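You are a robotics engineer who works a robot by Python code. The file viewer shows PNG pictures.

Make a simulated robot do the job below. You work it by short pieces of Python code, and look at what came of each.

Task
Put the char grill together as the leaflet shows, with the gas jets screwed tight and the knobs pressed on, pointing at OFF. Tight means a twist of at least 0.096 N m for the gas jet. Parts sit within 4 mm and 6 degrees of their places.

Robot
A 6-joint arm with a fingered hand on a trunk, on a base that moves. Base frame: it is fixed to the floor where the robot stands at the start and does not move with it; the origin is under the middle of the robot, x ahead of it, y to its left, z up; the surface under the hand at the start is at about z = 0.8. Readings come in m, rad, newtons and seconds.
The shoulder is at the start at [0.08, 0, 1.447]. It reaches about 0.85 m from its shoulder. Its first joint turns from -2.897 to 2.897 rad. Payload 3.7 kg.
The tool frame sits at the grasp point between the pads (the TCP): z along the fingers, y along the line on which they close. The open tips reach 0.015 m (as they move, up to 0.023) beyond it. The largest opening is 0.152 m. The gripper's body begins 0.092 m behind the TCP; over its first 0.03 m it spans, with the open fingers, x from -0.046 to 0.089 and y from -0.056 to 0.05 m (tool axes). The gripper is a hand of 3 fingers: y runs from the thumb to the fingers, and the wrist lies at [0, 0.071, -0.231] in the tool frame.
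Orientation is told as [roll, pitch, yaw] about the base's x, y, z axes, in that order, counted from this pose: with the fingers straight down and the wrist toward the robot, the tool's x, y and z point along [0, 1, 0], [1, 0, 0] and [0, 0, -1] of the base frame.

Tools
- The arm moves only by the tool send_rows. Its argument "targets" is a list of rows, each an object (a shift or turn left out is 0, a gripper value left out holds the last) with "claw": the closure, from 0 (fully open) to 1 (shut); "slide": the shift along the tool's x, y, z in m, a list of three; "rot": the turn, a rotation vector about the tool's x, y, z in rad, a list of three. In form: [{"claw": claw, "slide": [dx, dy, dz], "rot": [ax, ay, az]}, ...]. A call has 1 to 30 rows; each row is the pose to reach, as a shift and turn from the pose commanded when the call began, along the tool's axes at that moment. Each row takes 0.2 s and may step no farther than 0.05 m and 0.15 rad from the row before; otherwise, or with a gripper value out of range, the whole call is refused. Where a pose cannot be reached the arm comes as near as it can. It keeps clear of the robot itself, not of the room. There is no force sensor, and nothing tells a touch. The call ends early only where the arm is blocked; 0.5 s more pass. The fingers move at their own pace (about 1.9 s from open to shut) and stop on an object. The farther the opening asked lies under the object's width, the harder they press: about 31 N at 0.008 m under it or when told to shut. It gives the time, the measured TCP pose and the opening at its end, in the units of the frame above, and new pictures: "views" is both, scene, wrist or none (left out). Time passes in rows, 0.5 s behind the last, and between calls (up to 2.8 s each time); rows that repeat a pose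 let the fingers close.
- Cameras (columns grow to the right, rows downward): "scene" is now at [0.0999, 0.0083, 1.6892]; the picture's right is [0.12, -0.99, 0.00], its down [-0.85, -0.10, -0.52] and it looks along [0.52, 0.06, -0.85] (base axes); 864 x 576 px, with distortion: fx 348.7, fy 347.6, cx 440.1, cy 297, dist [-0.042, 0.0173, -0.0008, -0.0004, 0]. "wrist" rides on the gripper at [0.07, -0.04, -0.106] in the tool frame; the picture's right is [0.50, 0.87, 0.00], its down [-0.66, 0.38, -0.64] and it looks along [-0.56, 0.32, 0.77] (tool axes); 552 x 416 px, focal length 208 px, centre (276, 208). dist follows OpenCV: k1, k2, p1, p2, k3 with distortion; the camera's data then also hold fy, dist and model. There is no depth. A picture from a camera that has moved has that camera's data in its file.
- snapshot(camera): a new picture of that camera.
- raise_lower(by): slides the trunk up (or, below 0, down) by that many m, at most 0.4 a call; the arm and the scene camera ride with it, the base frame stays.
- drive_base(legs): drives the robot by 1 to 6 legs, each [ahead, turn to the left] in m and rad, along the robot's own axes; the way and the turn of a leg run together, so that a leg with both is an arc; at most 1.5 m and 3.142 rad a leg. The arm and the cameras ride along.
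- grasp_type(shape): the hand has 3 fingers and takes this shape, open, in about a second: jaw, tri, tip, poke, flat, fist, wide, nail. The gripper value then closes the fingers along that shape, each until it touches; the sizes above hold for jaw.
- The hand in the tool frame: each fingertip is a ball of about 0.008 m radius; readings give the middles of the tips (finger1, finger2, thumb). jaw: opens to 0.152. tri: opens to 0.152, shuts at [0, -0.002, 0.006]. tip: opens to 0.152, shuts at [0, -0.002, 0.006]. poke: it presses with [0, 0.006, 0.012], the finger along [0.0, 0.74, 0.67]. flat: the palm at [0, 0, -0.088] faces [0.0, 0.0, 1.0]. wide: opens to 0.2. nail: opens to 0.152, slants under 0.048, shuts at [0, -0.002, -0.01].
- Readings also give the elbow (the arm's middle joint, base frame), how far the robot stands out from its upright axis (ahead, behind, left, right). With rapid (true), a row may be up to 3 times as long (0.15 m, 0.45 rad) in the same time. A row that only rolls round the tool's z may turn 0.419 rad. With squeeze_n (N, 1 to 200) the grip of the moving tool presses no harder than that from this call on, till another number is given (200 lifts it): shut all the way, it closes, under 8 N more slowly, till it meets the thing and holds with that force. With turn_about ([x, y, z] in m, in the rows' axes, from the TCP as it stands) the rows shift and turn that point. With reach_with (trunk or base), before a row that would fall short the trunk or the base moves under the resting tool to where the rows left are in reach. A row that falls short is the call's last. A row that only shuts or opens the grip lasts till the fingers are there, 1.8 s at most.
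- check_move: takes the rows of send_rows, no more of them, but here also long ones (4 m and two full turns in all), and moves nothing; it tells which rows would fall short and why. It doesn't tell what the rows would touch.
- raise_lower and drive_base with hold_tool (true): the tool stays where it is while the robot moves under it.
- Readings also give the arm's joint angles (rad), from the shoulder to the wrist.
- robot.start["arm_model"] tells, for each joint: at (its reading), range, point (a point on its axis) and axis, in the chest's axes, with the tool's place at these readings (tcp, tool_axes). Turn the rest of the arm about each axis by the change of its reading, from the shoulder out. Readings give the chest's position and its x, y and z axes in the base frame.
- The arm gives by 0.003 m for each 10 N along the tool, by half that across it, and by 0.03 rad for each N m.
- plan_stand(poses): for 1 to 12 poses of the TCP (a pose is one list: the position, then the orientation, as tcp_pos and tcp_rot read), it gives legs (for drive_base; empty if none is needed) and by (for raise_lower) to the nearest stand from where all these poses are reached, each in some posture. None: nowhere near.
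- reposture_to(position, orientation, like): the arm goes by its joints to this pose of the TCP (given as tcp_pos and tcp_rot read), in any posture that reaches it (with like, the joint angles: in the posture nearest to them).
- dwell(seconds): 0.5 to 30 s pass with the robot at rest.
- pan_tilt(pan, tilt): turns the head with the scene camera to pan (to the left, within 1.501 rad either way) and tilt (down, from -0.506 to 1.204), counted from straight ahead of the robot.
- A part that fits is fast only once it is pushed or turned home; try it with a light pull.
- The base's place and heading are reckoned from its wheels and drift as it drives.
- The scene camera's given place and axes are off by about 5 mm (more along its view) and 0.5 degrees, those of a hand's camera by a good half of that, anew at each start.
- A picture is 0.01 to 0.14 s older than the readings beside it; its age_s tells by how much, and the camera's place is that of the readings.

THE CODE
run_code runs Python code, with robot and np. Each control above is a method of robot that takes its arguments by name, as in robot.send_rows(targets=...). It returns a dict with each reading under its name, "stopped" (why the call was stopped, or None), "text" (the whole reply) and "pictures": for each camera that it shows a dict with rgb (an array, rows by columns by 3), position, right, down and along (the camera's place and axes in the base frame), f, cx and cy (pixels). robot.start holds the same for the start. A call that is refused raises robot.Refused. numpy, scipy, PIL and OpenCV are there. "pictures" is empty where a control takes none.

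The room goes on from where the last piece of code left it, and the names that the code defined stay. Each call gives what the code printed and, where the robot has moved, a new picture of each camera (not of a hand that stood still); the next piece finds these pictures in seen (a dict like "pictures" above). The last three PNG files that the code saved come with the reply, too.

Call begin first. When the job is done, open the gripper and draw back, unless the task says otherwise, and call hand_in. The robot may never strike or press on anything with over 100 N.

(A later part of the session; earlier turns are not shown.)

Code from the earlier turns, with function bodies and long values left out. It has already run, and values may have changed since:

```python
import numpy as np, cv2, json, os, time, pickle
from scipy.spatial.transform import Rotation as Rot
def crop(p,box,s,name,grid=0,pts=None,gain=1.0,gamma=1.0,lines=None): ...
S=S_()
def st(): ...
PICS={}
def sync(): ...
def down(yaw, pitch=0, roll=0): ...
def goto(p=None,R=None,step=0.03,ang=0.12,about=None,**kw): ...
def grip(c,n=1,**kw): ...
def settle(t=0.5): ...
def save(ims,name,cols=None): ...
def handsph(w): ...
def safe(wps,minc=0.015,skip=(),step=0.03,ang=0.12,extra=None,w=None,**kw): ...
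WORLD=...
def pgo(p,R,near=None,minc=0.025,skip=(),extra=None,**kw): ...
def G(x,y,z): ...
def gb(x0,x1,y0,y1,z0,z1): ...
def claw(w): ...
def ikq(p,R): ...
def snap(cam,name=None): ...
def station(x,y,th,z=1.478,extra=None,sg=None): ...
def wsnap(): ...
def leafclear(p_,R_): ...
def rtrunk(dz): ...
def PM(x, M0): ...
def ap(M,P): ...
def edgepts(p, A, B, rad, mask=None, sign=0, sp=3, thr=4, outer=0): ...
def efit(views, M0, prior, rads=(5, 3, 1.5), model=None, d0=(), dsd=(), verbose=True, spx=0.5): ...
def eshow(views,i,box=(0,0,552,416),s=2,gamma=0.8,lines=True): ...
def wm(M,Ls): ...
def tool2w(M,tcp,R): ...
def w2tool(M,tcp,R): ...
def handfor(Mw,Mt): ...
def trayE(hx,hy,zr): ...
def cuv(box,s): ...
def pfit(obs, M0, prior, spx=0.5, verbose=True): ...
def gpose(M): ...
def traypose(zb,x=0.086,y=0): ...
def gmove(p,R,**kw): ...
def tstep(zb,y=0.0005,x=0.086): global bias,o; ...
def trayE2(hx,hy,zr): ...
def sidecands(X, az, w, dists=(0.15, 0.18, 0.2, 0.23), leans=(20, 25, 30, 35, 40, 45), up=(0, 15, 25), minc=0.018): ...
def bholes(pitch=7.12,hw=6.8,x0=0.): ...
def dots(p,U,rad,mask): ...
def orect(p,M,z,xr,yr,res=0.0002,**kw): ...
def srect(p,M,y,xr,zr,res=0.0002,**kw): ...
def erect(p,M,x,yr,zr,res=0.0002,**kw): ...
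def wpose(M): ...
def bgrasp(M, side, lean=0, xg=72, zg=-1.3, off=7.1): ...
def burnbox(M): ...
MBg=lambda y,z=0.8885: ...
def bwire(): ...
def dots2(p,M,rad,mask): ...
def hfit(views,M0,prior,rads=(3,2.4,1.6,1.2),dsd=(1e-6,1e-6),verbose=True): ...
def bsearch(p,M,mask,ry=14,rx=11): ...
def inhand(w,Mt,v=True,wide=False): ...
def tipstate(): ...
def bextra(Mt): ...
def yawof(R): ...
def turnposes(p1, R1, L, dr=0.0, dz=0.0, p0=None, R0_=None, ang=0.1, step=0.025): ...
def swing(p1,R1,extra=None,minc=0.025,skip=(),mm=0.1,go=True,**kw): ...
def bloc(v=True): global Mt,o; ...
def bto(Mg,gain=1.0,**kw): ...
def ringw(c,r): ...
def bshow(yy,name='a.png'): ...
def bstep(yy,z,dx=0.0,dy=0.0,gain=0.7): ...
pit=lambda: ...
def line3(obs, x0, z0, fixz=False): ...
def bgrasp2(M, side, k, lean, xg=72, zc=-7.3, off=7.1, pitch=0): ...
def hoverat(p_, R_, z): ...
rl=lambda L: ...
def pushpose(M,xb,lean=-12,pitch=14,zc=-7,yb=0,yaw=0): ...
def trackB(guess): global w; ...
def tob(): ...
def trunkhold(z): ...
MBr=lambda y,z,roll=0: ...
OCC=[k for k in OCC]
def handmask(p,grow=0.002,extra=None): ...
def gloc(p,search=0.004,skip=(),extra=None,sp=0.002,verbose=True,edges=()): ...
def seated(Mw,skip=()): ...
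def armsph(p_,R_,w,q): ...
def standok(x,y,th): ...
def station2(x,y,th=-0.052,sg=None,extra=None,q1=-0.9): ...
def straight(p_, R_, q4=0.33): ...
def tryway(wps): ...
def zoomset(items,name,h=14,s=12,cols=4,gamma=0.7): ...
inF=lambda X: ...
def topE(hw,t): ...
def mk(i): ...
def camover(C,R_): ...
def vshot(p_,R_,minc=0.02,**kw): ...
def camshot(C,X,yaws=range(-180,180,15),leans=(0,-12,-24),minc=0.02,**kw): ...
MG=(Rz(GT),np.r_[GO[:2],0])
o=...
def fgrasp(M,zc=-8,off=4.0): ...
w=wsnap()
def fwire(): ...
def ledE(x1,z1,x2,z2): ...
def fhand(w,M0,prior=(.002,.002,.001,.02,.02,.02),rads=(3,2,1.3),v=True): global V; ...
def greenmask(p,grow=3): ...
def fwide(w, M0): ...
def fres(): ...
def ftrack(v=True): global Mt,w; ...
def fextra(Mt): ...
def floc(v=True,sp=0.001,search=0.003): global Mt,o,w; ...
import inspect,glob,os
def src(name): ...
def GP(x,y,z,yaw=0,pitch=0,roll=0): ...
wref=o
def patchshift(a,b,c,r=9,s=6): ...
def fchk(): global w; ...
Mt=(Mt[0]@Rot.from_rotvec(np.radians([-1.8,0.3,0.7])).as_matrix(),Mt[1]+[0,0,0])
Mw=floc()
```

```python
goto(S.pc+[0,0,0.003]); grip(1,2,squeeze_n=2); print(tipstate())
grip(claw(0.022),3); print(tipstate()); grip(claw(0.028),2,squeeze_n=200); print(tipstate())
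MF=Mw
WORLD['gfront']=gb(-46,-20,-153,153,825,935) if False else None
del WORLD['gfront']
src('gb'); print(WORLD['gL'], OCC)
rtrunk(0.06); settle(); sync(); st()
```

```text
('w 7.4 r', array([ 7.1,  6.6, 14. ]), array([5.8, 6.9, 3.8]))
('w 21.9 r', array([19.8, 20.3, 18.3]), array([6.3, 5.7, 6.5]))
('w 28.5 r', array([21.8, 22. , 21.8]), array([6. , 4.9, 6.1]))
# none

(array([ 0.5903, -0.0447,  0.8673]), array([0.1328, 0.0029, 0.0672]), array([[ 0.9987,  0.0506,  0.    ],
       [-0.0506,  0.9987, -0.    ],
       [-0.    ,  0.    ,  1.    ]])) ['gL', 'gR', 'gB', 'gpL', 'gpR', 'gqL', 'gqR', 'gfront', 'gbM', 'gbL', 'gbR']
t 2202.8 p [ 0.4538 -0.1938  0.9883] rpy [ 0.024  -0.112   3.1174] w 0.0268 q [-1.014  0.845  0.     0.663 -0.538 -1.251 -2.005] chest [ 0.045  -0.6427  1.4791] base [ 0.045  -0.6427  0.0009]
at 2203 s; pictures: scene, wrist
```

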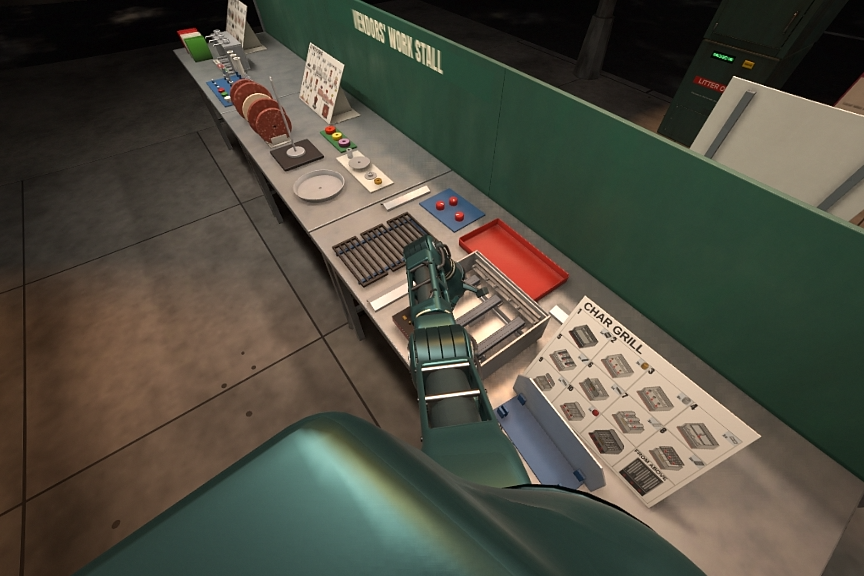

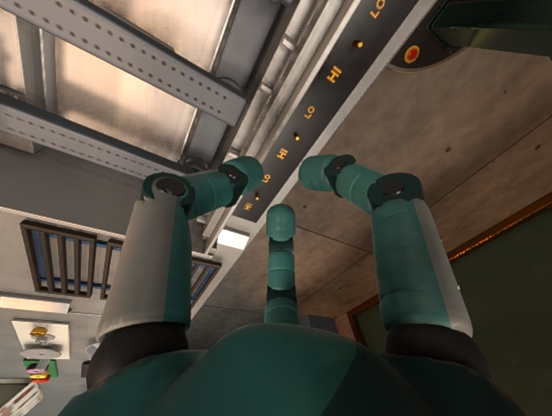

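```python
def gbox(x0,x1,y0,y1,z0,z1): return (G((x0+x1)/2e3,(y0+y1)/2e3,(z0+z1)/2e3),np.array([x1-x0,y1-y0,z1-z0])/2e3,MG[0].copy())
WORLD['gfront']=gbox(-46,-41,-153,153,825,934.5); WORLD['gfl1']=gbox(-42,-32,-141,141,912,918); WORLD['gfl2']=gbox(-42,-20.5,-141,141,885,899)
for k,v in WORLD.items():
    print(k,[np.round(a,3).tolist() if np.ndim(a)<2 else 'R%.3f'%np.arctan2(a[1,0],a[0,0]) for a in v])
import types
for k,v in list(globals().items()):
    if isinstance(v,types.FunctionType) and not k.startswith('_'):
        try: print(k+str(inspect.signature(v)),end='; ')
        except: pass
```

```text
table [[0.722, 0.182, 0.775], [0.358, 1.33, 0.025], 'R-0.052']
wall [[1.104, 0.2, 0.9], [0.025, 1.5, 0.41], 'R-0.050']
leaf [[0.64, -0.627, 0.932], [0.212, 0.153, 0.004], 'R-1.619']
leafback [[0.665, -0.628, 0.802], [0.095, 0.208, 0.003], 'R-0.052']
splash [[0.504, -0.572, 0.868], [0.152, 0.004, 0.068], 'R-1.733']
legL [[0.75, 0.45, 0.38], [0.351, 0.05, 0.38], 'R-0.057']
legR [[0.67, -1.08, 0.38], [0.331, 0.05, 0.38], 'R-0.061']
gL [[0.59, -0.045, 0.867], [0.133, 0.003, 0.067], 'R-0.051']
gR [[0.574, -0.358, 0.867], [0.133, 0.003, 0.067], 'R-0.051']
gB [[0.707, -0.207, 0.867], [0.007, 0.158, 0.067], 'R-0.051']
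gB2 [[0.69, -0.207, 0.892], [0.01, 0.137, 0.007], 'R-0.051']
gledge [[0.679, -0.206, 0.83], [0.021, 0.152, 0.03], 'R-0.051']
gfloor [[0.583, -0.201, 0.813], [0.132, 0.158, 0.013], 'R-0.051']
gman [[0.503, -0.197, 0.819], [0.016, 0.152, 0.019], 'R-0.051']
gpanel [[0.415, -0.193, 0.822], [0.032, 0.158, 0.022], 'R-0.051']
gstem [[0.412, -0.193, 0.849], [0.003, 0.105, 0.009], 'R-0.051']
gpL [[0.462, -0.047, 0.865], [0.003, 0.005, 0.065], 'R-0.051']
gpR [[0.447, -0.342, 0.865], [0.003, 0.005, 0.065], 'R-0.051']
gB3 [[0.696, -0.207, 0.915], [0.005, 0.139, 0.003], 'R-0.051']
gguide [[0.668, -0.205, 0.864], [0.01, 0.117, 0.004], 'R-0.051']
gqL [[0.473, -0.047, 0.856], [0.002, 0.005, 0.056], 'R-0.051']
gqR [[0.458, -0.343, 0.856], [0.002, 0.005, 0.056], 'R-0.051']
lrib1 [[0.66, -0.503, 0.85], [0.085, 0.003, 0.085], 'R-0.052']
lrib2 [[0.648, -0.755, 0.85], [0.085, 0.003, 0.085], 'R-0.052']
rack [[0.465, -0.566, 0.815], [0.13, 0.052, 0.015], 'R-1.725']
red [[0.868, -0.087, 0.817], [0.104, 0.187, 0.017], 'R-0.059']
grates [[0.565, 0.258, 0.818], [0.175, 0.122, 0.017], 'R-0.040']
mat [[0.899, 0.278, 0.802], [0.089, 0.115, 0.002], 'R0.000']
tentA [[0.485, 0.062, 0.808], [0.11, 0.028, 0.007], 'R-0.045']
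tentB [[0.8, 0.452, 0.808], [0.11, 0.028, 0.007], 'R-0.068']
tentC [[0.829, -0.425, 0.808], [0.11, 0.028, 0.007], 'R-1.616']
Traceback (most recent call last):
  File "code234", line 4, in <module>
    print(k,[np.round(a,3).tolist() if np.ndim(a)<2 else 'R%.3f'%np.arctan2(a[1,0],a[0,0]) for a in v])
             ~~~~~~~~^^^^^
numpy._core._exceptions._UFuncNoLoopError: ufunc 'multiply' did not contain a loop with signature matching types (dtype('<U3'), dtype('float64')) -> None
at 2203 s; pictures: none, as the robot has not moved
```

```python
ks=list(WORLD); 
for k in ks[ks.index('tentC')+1:]:
    v=WORLD[k]; print(k,[a if isinstance(a,str) else (np.round(a,3).tolist() if np.ndim(a)<2 else 'R') for a in v])
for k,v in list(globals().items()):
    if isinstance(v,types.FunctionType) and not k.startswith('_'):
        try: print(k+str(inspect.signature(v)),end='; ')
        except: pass
print(list(PICS.keys()))
```

```text
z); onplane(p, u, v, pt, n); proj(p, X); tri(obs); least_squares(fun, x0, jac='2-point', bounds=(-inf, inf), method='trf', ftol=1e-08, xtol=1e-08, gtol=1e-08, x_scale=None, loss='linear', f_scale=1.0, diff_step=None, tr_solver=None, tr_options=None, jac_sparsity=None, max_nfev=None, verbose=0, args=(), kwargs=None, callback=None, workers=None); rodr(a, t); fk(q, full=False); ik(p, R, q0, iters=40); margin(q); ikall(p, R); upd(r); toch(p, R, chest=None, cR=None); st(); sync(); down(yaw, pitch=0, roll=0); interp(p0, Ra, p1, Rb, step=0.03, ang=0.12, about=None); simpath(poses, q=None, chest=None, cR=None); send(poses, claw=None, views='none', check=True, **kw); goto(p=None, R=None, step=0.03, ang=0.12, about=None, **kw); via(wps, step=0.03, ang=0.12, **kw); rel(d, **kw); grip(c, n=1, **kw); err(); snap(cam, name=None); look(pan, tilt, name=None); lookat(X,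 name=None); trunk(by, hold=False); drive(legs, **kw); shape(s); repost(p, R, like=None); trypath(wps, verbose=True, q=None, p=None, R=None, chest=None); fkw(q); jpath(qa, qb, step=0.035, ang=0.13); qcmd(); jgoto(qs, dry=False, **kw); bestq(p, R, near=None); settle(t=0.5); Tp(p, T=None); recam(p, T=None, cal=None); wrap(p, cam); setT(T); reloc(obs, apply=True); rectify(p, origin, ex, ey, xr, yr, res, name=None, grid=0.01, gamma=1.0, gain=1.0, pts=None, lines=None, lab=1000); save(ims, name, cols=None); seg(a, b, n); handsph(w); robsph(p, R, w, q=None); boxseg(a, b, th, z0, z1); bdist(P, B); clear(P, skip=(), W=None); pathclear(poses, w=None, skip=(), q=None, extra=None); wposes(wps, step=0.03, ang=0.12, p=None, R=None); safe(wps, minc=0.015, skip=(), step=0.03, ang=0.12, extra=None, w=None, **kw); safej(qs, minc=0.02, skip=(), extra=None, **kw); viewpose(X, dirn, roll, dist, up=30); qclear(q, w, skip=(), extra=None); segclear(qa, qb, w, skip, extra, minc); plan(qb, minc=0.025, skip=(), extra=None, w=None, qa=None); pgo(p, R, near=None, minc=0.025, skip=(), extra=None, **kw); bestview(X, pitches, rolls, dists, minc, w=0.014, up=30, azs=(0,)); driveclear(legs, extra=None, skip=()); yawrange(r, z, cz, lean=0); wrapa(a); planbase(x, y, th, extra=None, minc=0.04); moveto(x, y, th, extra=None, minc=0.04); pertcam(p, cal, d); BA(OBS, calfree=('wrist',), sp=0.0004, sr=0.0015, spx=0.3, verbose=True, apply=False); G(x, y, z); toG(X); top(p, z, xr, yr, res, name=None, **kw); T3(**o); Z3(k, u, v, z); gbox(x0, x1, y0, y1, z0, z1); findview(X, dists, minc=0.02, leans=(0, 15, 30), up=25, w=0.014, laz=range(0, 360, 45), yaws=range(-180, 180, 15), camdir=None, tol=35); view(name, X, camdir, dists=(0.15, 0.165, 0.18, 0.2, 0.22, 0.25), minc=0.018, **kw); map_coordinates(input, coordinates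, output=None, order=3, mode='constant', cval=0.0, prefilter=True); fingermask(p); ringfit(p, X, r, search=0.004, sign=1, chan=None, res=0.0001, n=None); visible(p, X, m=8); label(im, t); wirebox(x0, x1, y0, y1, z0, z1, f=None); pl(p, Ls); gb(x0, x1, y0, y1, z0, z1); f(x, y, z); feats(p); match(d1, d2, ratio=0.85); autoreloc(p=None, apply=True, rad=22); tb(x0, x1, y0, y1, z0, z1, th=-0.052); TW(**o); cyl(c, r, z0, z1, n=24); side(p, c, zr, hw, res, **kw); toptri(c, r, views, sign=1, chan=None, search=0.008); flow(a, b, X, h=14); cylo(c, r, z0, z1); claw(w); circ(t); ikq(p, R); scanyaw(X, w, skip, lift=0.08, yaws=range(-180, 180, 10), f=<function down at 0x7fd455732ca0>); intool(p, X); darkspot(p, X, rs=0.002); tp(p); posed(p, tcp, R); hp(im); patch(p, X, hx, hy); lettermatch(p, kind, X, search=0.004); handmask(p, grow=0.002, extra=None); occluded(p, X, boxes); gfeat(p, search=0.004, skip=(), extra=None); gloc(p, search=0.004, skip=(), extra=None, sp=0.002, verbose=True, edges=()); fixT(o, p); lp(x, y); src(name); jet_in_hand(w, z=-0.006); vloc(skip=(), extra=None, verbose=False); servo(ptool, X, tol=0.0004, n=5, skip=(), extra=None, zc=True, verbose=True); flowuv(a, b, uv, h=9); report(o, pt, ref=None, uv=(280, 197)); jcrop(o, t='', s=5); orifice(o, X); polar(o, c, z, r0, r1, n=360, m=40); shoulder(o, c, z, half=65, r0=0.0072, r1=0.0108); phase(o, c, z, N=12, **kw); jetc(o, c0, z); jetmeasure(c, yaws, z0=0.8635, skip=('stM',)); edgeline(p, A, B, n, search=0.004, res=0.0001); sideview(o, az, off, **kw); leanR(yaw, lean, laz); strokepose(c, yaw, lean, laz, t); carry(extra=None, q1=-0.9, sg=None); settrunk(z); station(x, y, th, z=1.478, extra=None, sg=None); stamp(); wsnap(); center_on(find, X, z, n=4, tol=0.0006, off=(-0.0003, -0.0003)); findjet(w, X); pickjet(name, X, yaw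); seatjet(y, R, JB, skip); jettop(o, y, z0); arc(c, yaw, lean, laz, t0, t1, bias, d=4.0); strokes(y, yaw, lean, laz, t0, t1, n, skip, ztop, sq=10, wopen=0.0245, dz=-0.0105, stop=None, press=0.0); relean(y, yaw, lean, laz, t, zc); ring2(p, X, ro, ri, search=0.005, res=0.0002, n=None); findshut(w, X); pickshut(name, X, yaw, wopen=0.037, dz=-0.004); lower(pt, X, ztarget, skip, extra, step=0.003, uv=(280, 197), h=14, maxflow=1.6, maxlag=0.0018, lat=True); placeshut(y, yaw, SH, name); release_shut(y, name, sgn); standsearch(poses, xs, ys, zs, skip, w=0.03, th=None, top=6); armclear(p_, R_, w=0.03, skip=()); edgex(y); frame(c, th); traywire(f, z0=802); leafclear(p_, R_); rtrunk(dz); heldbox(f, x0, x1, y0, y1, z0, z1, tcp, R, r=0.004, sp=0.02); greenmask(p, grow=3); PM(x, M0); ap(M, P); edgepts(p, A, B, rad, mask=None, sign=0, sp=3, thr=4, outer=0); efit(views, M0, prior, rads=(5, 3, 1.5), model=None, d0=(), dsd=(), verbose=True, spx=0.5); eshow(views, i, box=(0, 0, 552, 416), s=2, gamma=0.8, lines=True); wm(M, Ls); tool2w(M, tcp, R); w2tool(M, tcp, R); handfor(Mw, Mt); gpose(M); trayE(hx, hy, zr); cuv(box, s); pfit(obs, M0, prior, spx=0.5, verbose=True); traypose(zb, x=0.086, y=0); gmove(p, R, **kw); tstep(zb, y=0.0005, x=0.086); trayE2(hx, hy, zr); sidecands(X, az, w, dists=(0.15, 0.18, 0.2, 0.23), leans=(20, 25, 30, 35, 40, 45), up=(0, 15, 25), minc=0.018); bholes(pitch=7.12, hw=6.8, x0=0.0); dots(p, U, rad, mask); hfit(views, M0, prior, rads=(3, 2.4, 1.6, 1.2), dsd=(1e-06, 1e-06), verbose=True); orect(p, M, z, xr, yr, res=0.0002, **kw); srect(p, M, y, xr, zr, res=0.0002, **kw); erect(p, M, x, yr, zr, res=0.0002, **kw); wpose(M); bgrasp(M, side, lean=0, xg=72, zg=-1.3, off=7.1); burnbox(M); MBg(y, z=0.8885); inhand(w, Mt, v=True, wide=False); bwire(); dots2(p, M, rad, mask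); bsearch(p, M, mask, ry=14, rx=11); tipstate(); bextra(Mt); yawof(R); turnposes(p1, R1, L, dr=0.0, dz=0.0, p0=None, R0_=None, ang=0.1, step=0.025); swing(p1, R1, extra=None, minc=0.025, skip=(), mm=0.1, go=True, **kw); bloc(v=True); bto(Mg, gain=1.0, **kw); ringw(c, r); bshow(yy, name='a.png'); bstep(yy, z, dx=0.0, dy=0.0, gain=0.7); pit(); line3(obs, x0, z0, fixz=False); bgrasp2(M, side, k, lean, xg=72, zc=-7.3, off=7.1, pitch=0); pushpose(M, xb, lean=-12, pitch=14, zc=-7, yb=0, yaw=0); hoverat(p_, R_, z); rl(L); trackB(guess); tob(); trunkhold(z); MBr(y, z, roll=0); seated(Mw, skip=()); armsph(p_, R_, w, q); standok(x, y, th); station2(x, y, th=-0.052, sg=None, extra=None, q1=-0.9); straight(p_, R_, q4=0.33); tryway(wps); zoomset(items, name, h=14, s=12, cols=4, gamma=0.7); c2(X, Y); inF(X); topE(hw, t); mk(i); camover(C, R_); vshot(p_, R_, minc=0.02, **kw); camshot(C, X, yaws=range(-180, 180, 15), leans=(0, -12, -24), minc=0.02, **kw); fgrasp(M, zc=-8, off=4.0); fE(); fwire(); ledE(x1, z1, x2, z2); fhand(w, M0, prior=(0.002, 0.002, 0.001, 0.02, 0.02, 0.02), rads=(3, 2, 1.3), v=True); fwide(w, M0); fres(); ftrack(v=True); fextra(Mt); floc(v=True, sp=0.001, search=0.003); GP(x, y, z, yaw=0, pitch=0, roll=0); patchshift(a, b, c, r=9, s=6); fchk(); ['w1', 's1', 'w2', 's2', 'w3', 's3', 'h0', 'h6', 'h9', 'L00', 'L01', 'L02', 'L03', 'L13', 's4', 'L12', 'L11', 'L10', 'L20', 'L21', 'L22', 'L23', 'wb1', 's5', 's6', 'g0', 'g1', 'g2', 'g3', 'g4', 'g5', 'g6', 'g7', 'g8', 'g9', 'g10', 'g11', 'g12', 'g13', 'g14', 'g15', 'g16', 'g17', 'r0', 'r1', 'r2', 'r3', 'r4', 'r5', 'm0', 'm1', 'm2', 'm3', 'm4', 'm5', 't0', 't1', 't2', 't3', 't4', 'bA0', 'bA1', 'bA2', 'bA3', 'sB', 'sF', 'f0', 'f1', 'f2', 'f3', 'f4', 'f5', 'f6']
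at 2203 s; pictures: none, as the robot has not moved
```

```python
save([crop(PICS[k],(0,0,552,416),1.3,None,gamma=0.9) for k in ['L20','L21','L22','L23','L10','L11']],'a.png',3)
save([crop(PICS[k],(0,0,552,416),1.3,None,gamma=0.8) for k in ['t0','t1','t2','t3','t4','bA0']],'b.png',3)
print(len(WORLD), list(WORLD)[-12:])
```

```text
50 ['jR', 'shR', 'shL', 'shM', 'gtray', 'gfin', 'gbM', 'gbL', 'gbR', 'gfront', 'gfl1', 'gfl2']
at 2203 s; pictures: none, as the robot has not moved
```

```python
import time
print(os.getcwd(), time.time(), os.path.getmtime('a.png'), os.path.getsize('a.png'), os.path.getsize('b.png'))
save([crop(PICS[k],(0,0,552,416),1,None,gamma=0.9) for k in ['L20','L21','L22','L23','L10','L11']],'c.png',3)
save([crop(PICS[k],(0,0,552,416),1,None,gamma=0.8) for k in ['t0','t1','t2','t3','t4','bA0']],'d.png',3)
```

```text
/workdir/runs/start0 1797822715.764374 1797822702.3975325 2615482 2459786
at 2203 s; pictures: c.png, d.png
```

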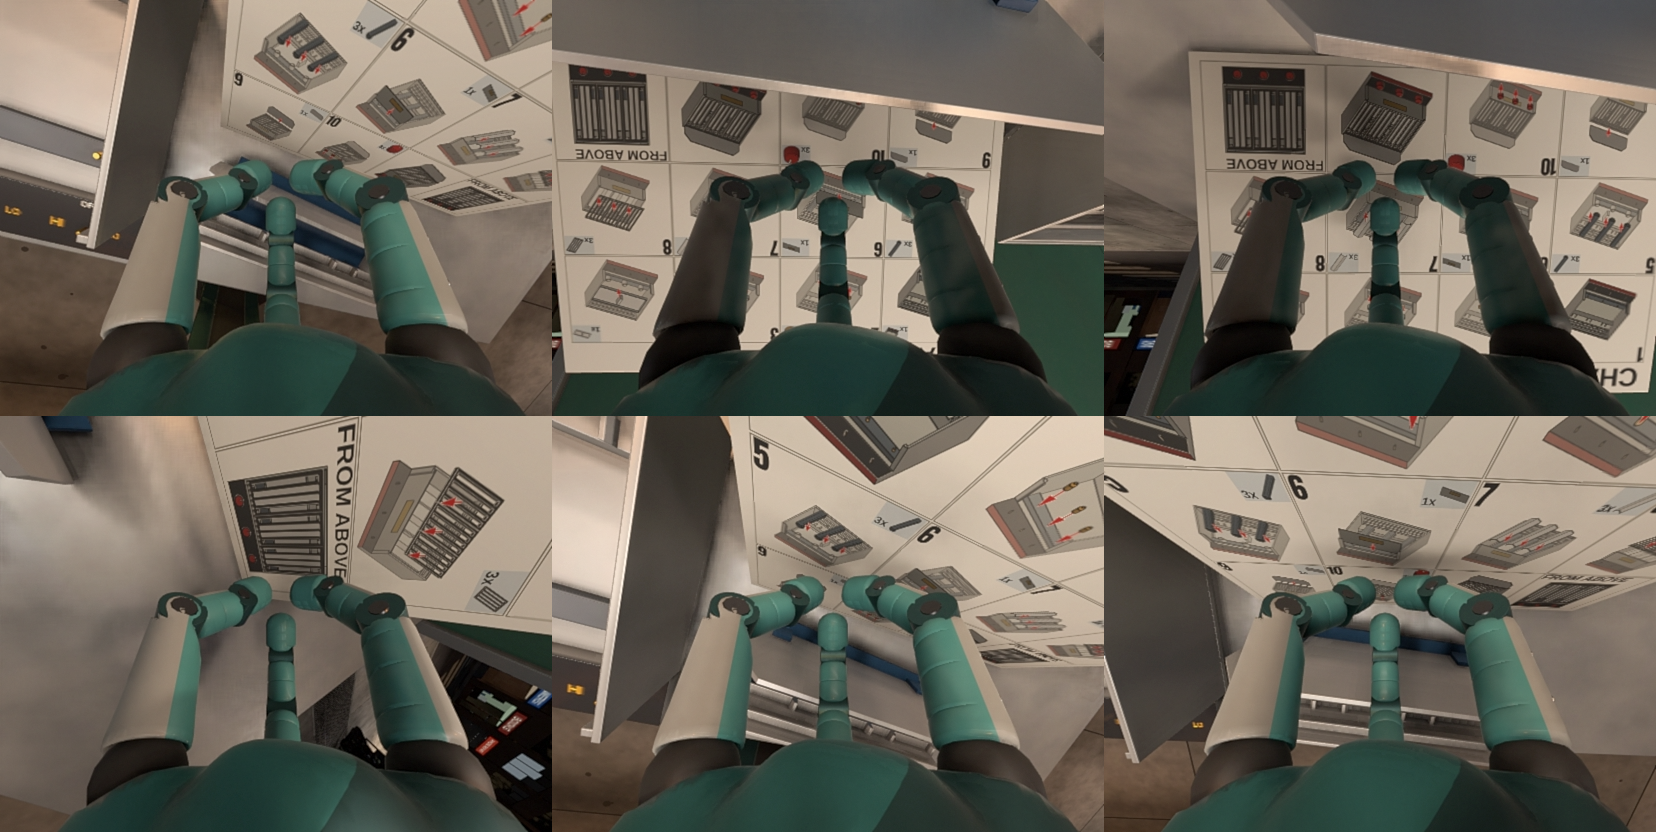

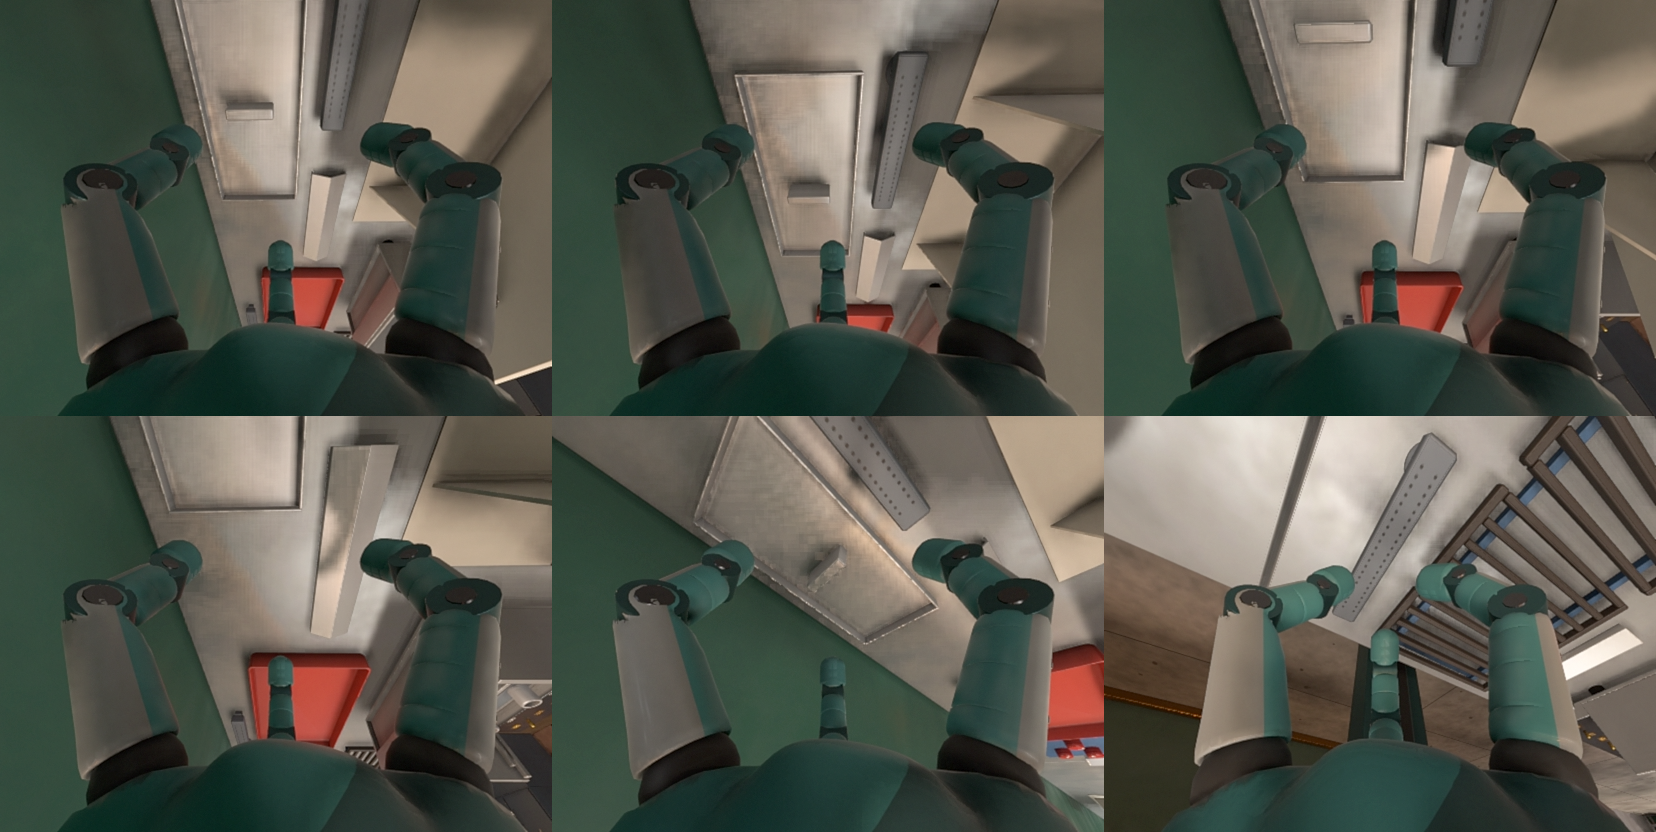

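```python
save([crop(PICS['t3'],(320,15,410,75),7,None,gamma=0.9),crop(PICS['t3'],(290,180,380,240),7,None,gamma=0.9),crop(PICS['t2'],(300,125,390,185),7,None,gamma=0.9),crop(PICS['t0'],(290,155,380,215),7,None,gamma=0.9)],'a.png',2)
for k in ['t0','t2','t3']: print(PICS[k]['position'])
```

```text
[ 0.8957 -0.7185  1.1075]
[ 0.8992 -0.6385  1.0459]
[ 0.8977 -0.5401  1.0469]
at 2203 s; pictures: a.png
```

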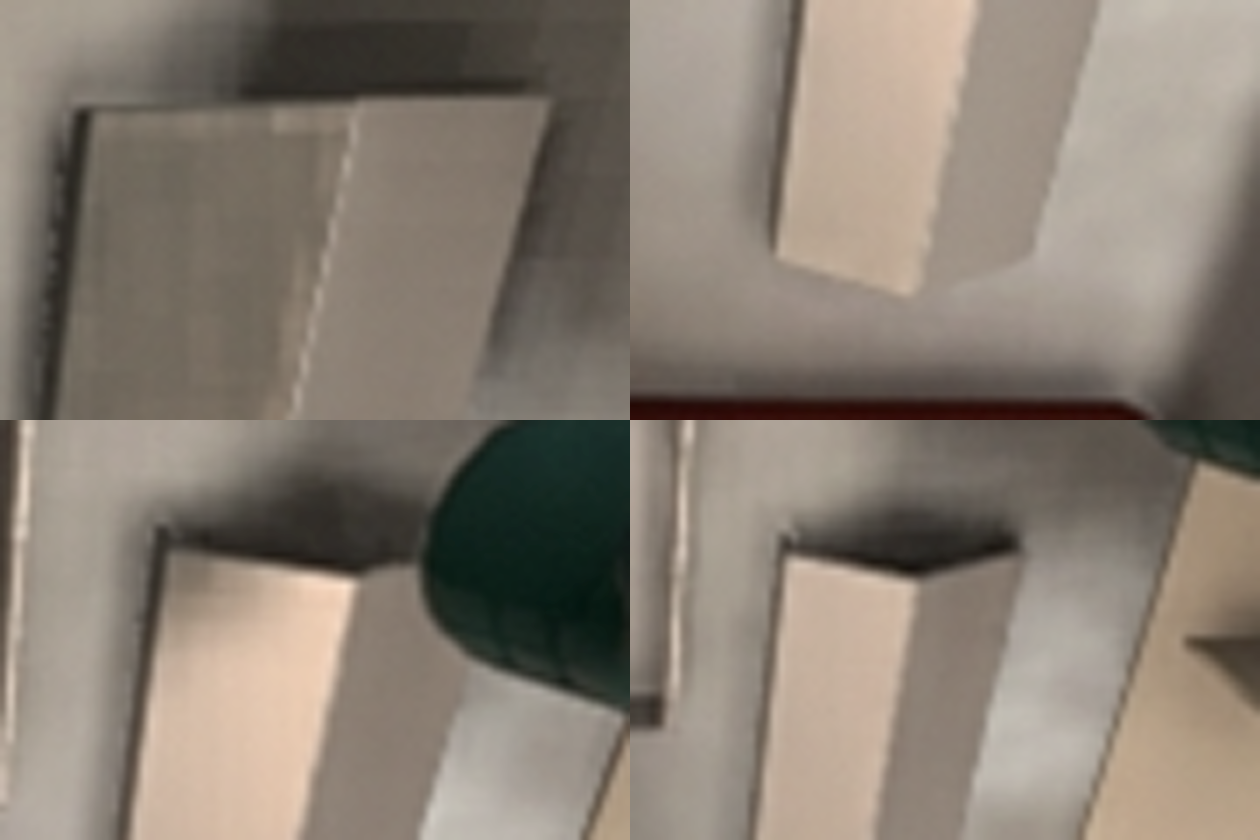

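```python
for w_ in (0.03,0.076,0.09):
    H=handsph(w_); print(w_); print(np.round(H[(np.abs(H[:,0])<1e-4)&(H[:,1]<0)]*1000,1))
goto(S.pc+[0,0,0.05]); station(0.08,-0.05,0.0)
```

```text
0.03
[[  -0.   -23.5    6.     8.5]
 [  -0.   -28.1   -0.     8.5]
 [  -0.   -32.6   -6.     8.5]
 [  -0.   -37.2  -12.     8.5]
 [  -0.   -40.6  -17.9    9. ]
 [  -0.   -44.1  -23.8    9. ]
 [  -0.   -47.5  -29.6    9. ]
 [  -0.   -51.   -35.5    9. ]
 [  -0.   -54.4  -41.3    9. ]
 [  -0.   -54.4  -41.3   10.5]
 [  -0.   -52.1  -48.6   10.5]
 [  -0.   -49.7  -55.8   10.5]
 [  -0.   -47.4  -63.    10.5]
 [  -0.   -45.   -70.3   10.5]
 [  -0.   -42.7  -77.5   10.5]
 [  -0.   -40.3  -84.8   10.5]
 [  -0.   -38.   -92.    10.5]
 [  -0.   -39.  -104.    13. ]
 [  -0.   -39.  -128.    13. ]]
0.076
[[  -0.   -46.5    6.     8.5]
 [  -0.   -49.5   -0.6    8.5]
 [  -0.   -52.4   -7.2    8.5]
 [  -0.   -55.4  -13.7    8.5]
 [  -0.   -57.6  -19.9    9. ]
 [  -0.   -59.9  -26.1    9. ]
 [  -0.   -62.2  -32.3    9. ]
 [  -0.   -64.5  -38.5    9. ]
 [  -0.   -66.8  -44.7    9. ]
 [  -0.   -66.8  -44.7   10.5]
 [  -0.   -62.6  -51.5   10.5]
 [  -0.   -58.5  -58.2   10.5]
 [  -0.   -54.4  -65.    10.5]
 [  -0.   -50.3  -71.7   10.5]
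 [  -0.   -46.2  -78.5   10.5]
 [  -0.   -42.1  -85.2   10.5]
 [  -0.   -38.   -92.    10.5]
 [  -0.   -39.  -104.    13. ]
 [  -0.   -39.  -128.    13. ]]
0.09
[[  -0.   -53.5    6.     8.5]
 [  -0.   -55.8   -0.6    8.5]
 [  -0.   -58.1   -7.3    8.5]
 [  -0.   -60.4  -13.9    8.5]
 [  -0.   -62.1  -20.2    9. ]
 [  -0.   -63.8  -26.5    9. ]
 [  -0.   -65.5  -32.8    9. ]
 [  -0.   -67.2  -39.1    9. ]
 [  -0.   -69.   -45.4    9. ]
 [  -0.   -69.   -45.4   10.5]
 [  -0.   -64.5  -52.    10.5]
 [  -0.   -60.1  -58.7   10.5]
 [  -0.   -55.7  -65.4   10.5]
 [  -0.   -51.3  -72.    10.5]
 [  -0.   -46.8  -78.7   10.5]
 [  -0.   -42.4  -85.3   10.5]
 [  -0.   -38.   -92.    10.5]
 [  -0.   -39.  -104.    13. ]
 [  -0.   -39.  -128.    13. ]]
[[0.0, 1.511], [0.593, 0.0], [0.0, -1.512]] (np.float64(0.16650527360630699), 'table')
reloc: 924 of 1103, median 0.29 px, base shift [-30.6   1. ] turn -0.0022
t 2220.1 p [0.3524 0.392  1.2701] rpy [-0.907  0.223 -2.886] w 0.0268 q [-0.895  0.304  0.     2.459  0.005 -1.515 -2.199] chest [ 0.0639 -0.0268  1.4778] base [ 0.0639 -0.0268  0.0448]
at 2220 s; pictures: scene, wrist
```

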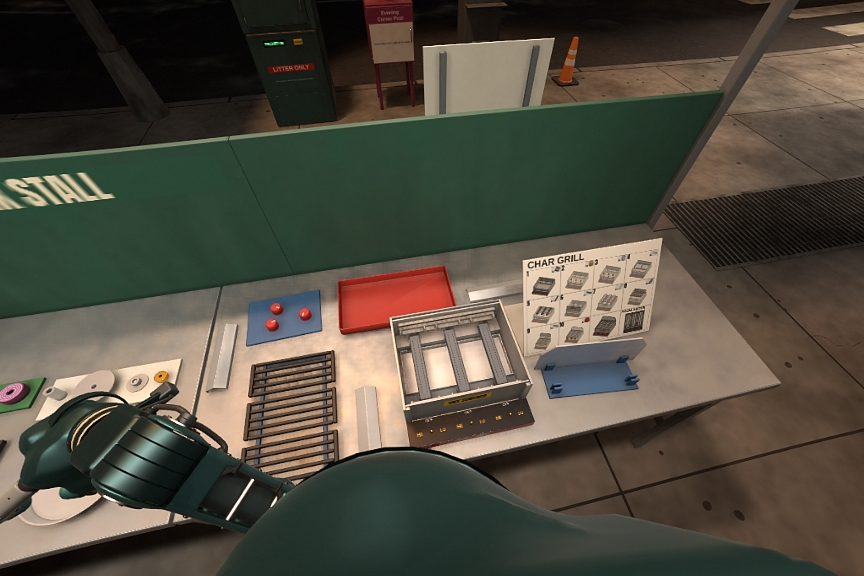

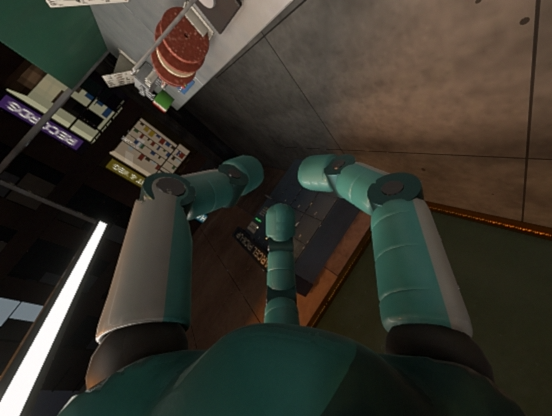

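```python
grip(claw(0.085),2); settle(); print(tipstate())
WT=[]
for yaw,p_ in ((-90,(0.47,0.06,0.93)),(-90,(0.44,0.08,0.87)),(-130,(0.50,0.09,0.90))):
    print(yaw,ikq(np.array(p_),down(np.radians(yaw)))[1] , ikq(np.array(p_),down(np.radians(-yaw)))[1])
print(down(0)); print(down(np.radians(90)))
```

```text
('w 84.3 r', array([50.8, 50.6, 49.9]), array([5.7, 5.7, 6.5]))
-90 -0.35379106588311426 -0.360924012304642
-90 -0.1440676366426108 -0.1517440594516497
-130 -0.14405910875520078 -0.1531709546715403
[[ 0.  1.  0.]
 [ 1.  0.  0.]
 [ 0.  0. -1.]]
[[-0.0274  0.9996  0.    ]
 [ 0.9996  0.0274  0.    ]
 [ 0.      0.     -1.    ]]
at 2222 s; pictures: scene, wrist
```

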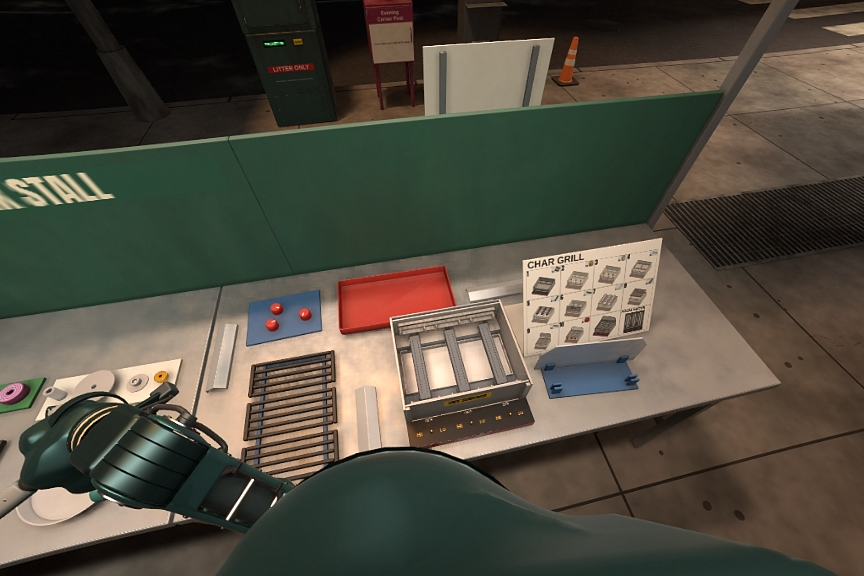

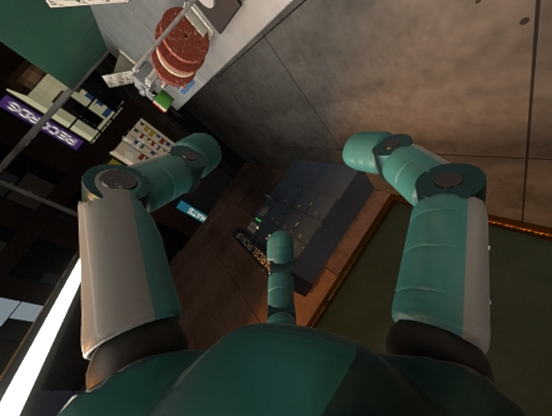

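```python
for nm,X in (('A',np.array([0.485,0.062,0.814])),('Ahi',np.array([0.485,0.062,0.98])),('L',G(0.078,0.102,0.904)),('M',G(0.078,0,0.904)),('Mhi',G(0.078,0,0.98)),('R',G(0.078,-0.102,0.904))):
    print(nm,[(yaw,round(ikq(X,down(yaw))[1],2)) for yaw in (-93,87)], np.round(ikq(X,down(-93))[0],2), np.round(ikq(X,down(87))[0],2))
```

```text
A [(-93, np.float64(0.54)), (87, np.float64(0.42))] [ 0.    0.18  0.    1.12  0.73 -1.3   1.47] [-0.38  0.33  0.    0.89 -0.61 -1.59 -0.99]
Ahi [(-93, np.float64(0.2)), (87, np.float64(-0.13))] [ 0.    0.14  0.    1.82  0.72 -1.8   1.89] [-0.38  0.26  0.    1.65 -0.74 -2.13 -1.43]
L [(-93, np.float64(0.37)), (87, np.float64(0.47))] [ 0.37  0.55  0.    0.89  0.67 -1.64  1.28] [ 0.06  0.48  0.    1.01 -0.7  -1.53 -1.49]
M [(-93, np.float64(0.33)), (87, np.float64(0.64))] [ 0.57  0.81  0.    0.37  0.61 -1.55  0.97] [ 0.28  0.51  0.    0.96 -0.7  -1.37 -1.65]
Mhi [(-93, np.float64(0.09)), (87, np.float64(0.4))] [ 0.57  0.66  0.    0.98  0.66 -1.92  1.24] [ 0.28  0.48  0.    1.29 -0.68 -1.61 -1.84]
R [(-93, -1), (87, np.float64(0.64))] [ 0.73  1.06  0.   -0.1   0.5  -1.44  0.73] [ 0.49  0.66  0.    0.68 -0.71 -1.14 -1.72]
# lib13.py
# lib20.py
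# lib24.py
# lib25.py
# lib25.py
# lib25.py
# lib23.py
at 2222 s; pictures: none, as the robot has not moved
```

```python
WT=[]
def tv(p_,R_,minc=0.02):
    pgo(np.array(p_,float),R_,minc=minc); settle(); w_=wsnap(); WT.append(w_); return w_
tv((0.43,0.07,0.90),down(60))
safe([(np.array([0.385,0.062,0.865]),down(60))]); settle(); WT.append(wsnap())
safe([(np.array([0.47,0.075,0.865]),down(87))]); settle(); WT.append(wsnap())
safe([(np.array([0.49,0.095,0.865]),down(120))]); settle(); WT.append(wsnap())
save([crop(w_,(0,0,552,416),1.4,None,gamma=0.9) for w_ in WT],'a.png',2); st()
```

```text
Traceback (most recent call last):
  File "code242", line 4, in <module>
    tv((0.43,0.07,0.90),down(60))
    ~~^^^^^^^^^^^^^^^^^^^^^^^^^^^
  File "code242", line 3, in tv
    pgo(np.array(p_,float),R_,minc=minc); settle(); w_=wsnap(); WT.append(w_); return w_
    ~~~^^^^^^^^^^^^^^^^^^^^^^^^^^^^^^^^^
RuntimeError: no ik
at 2222 s; pictures: none, as the robot has not moved
```

```python
for p_ in ((0.43,0.07,0.90),(0.385,0.062,0.865),(0.41,0.062,0.86),(0.47,0.075,0.865),(0.49,0.095,0.865)):
    print(p_,[(y,round(float(ikq(np.array(p_),down(y))[1]),2)) for y in (60,75,87,105,120,140,-60,-93,-120)])
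```

```text
(0.43, 0.07, 0.9) [(60, -0.18), (75, -0.08), (87, 0.01), (105, 0.18), (120, 0.33), (140, 0.28), (-60, 0.09), (-93, 0.31), (-120, 0.23)]
(0.385, 0.062, 0.865) [(60, -0.11), (75, -0.02), (87, 0.07), (105, 0.23), (120, 0.23), (140, 0.16), (-60, 0.17), (-93, 0.19), (-120, 0.1)]
(0.41, 0.062, 0.86) [(60, -0.06), (75, 0.03), (87, 0.12), (105, 0.28), (120, 0.3), (140, 0.23), (-60, 0.19), (-93, 0.27), (-120, 0.18)]
(0.47, 0.075, 0.865) [(60, 0.01), (75, 0.1), (87, 0.18), (105, 0.34), (120, 0.47), (140, 0.4), (-60, 0.23), (-93, 0.44), (-120, 0.35)]
(0.49, 0.095, 0.865) [(60, 0.06), (75, 0.13), (87, 0.21), (105, 0.35), (120, 0.49), (140, 0.48), (-60, 0.29), (-93, 0.51), (-120, 0.42)]
at 2222 s; pictures: none, as the robot has not moved
```

```python
tv((0.49,0.095,0.875),down(125))
safe([(np.array([0.47,0.075,0.86]),down(87))]); settle(); WT.append(wsnap())
safe([(np.array([0.385,0.075,0.855]),down(87))]); settle(); WT.append(wsnap())
safe([(np.array([0.385,0.11,0.865]),down(125))]); settle(); WT.append(wsnap())
save([crop(w_,(0,0,552,416),1.4,None,gamma=0.9) for w_ in WT],'a.png',2); st()
```

```text
Traceback (most recent call last):
  File "code244", line 4, in <module>
    safe([(np.array([0.385,0.11,0.865]),down(125))]); settle(); WT.append(wsnap())
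    ~~~~^^^^^^^^^^^^^^^^^^^^^^^^^^^^^^^^^^^^^^^^^^^^
RuntimeError: not safe (0.0123, 'grates', 0.12)
at 2230 s; pictures: scene, wrist
```

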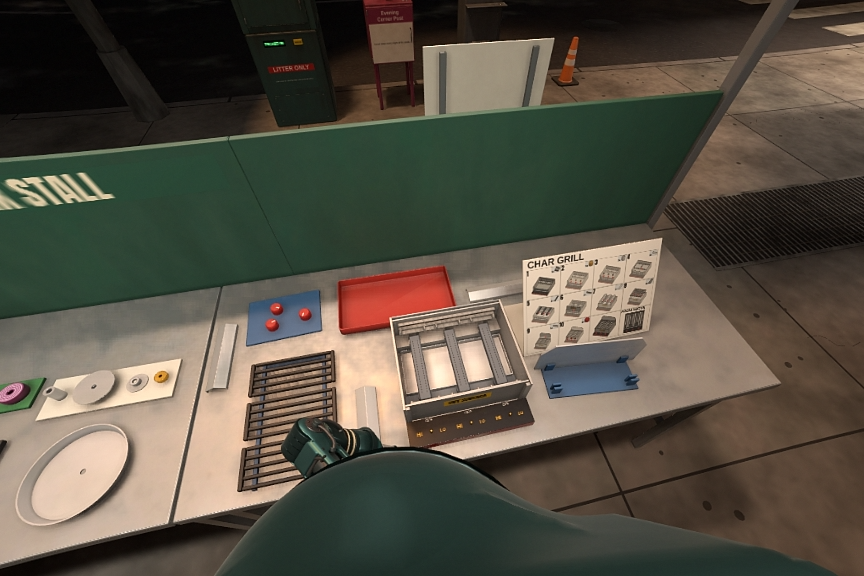

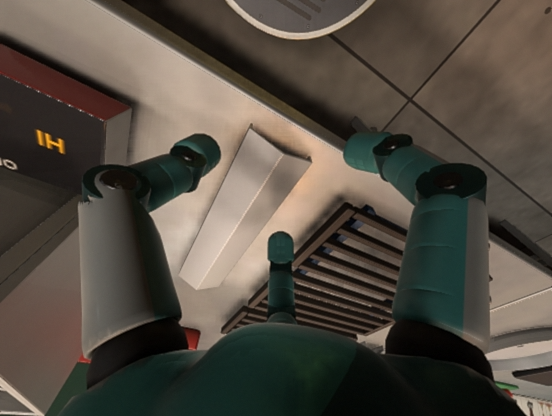

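```python
safe([(np.array([0.39,0.07,0.86]),down(135))]); settle(); WT.append(wsnap())
save([crop(w_,(60,0,480,330),2,None,gamma=0.9) for w_ in WT],'a.png',2); st()
```

```text
t 2232.7 p [0.3889 0.07   0.859 ] rpy [0.002 0.003 2.355] w 0.0845 q [-0.593 -0.155  0.     1.686 -0.7   -1.445 -1.656] chest [ 0.0639 -0.027   1.4778] base [ 0.0639 -0.027   0.0448]
at 2233 s; pictures: scene, wrist, a.png
```

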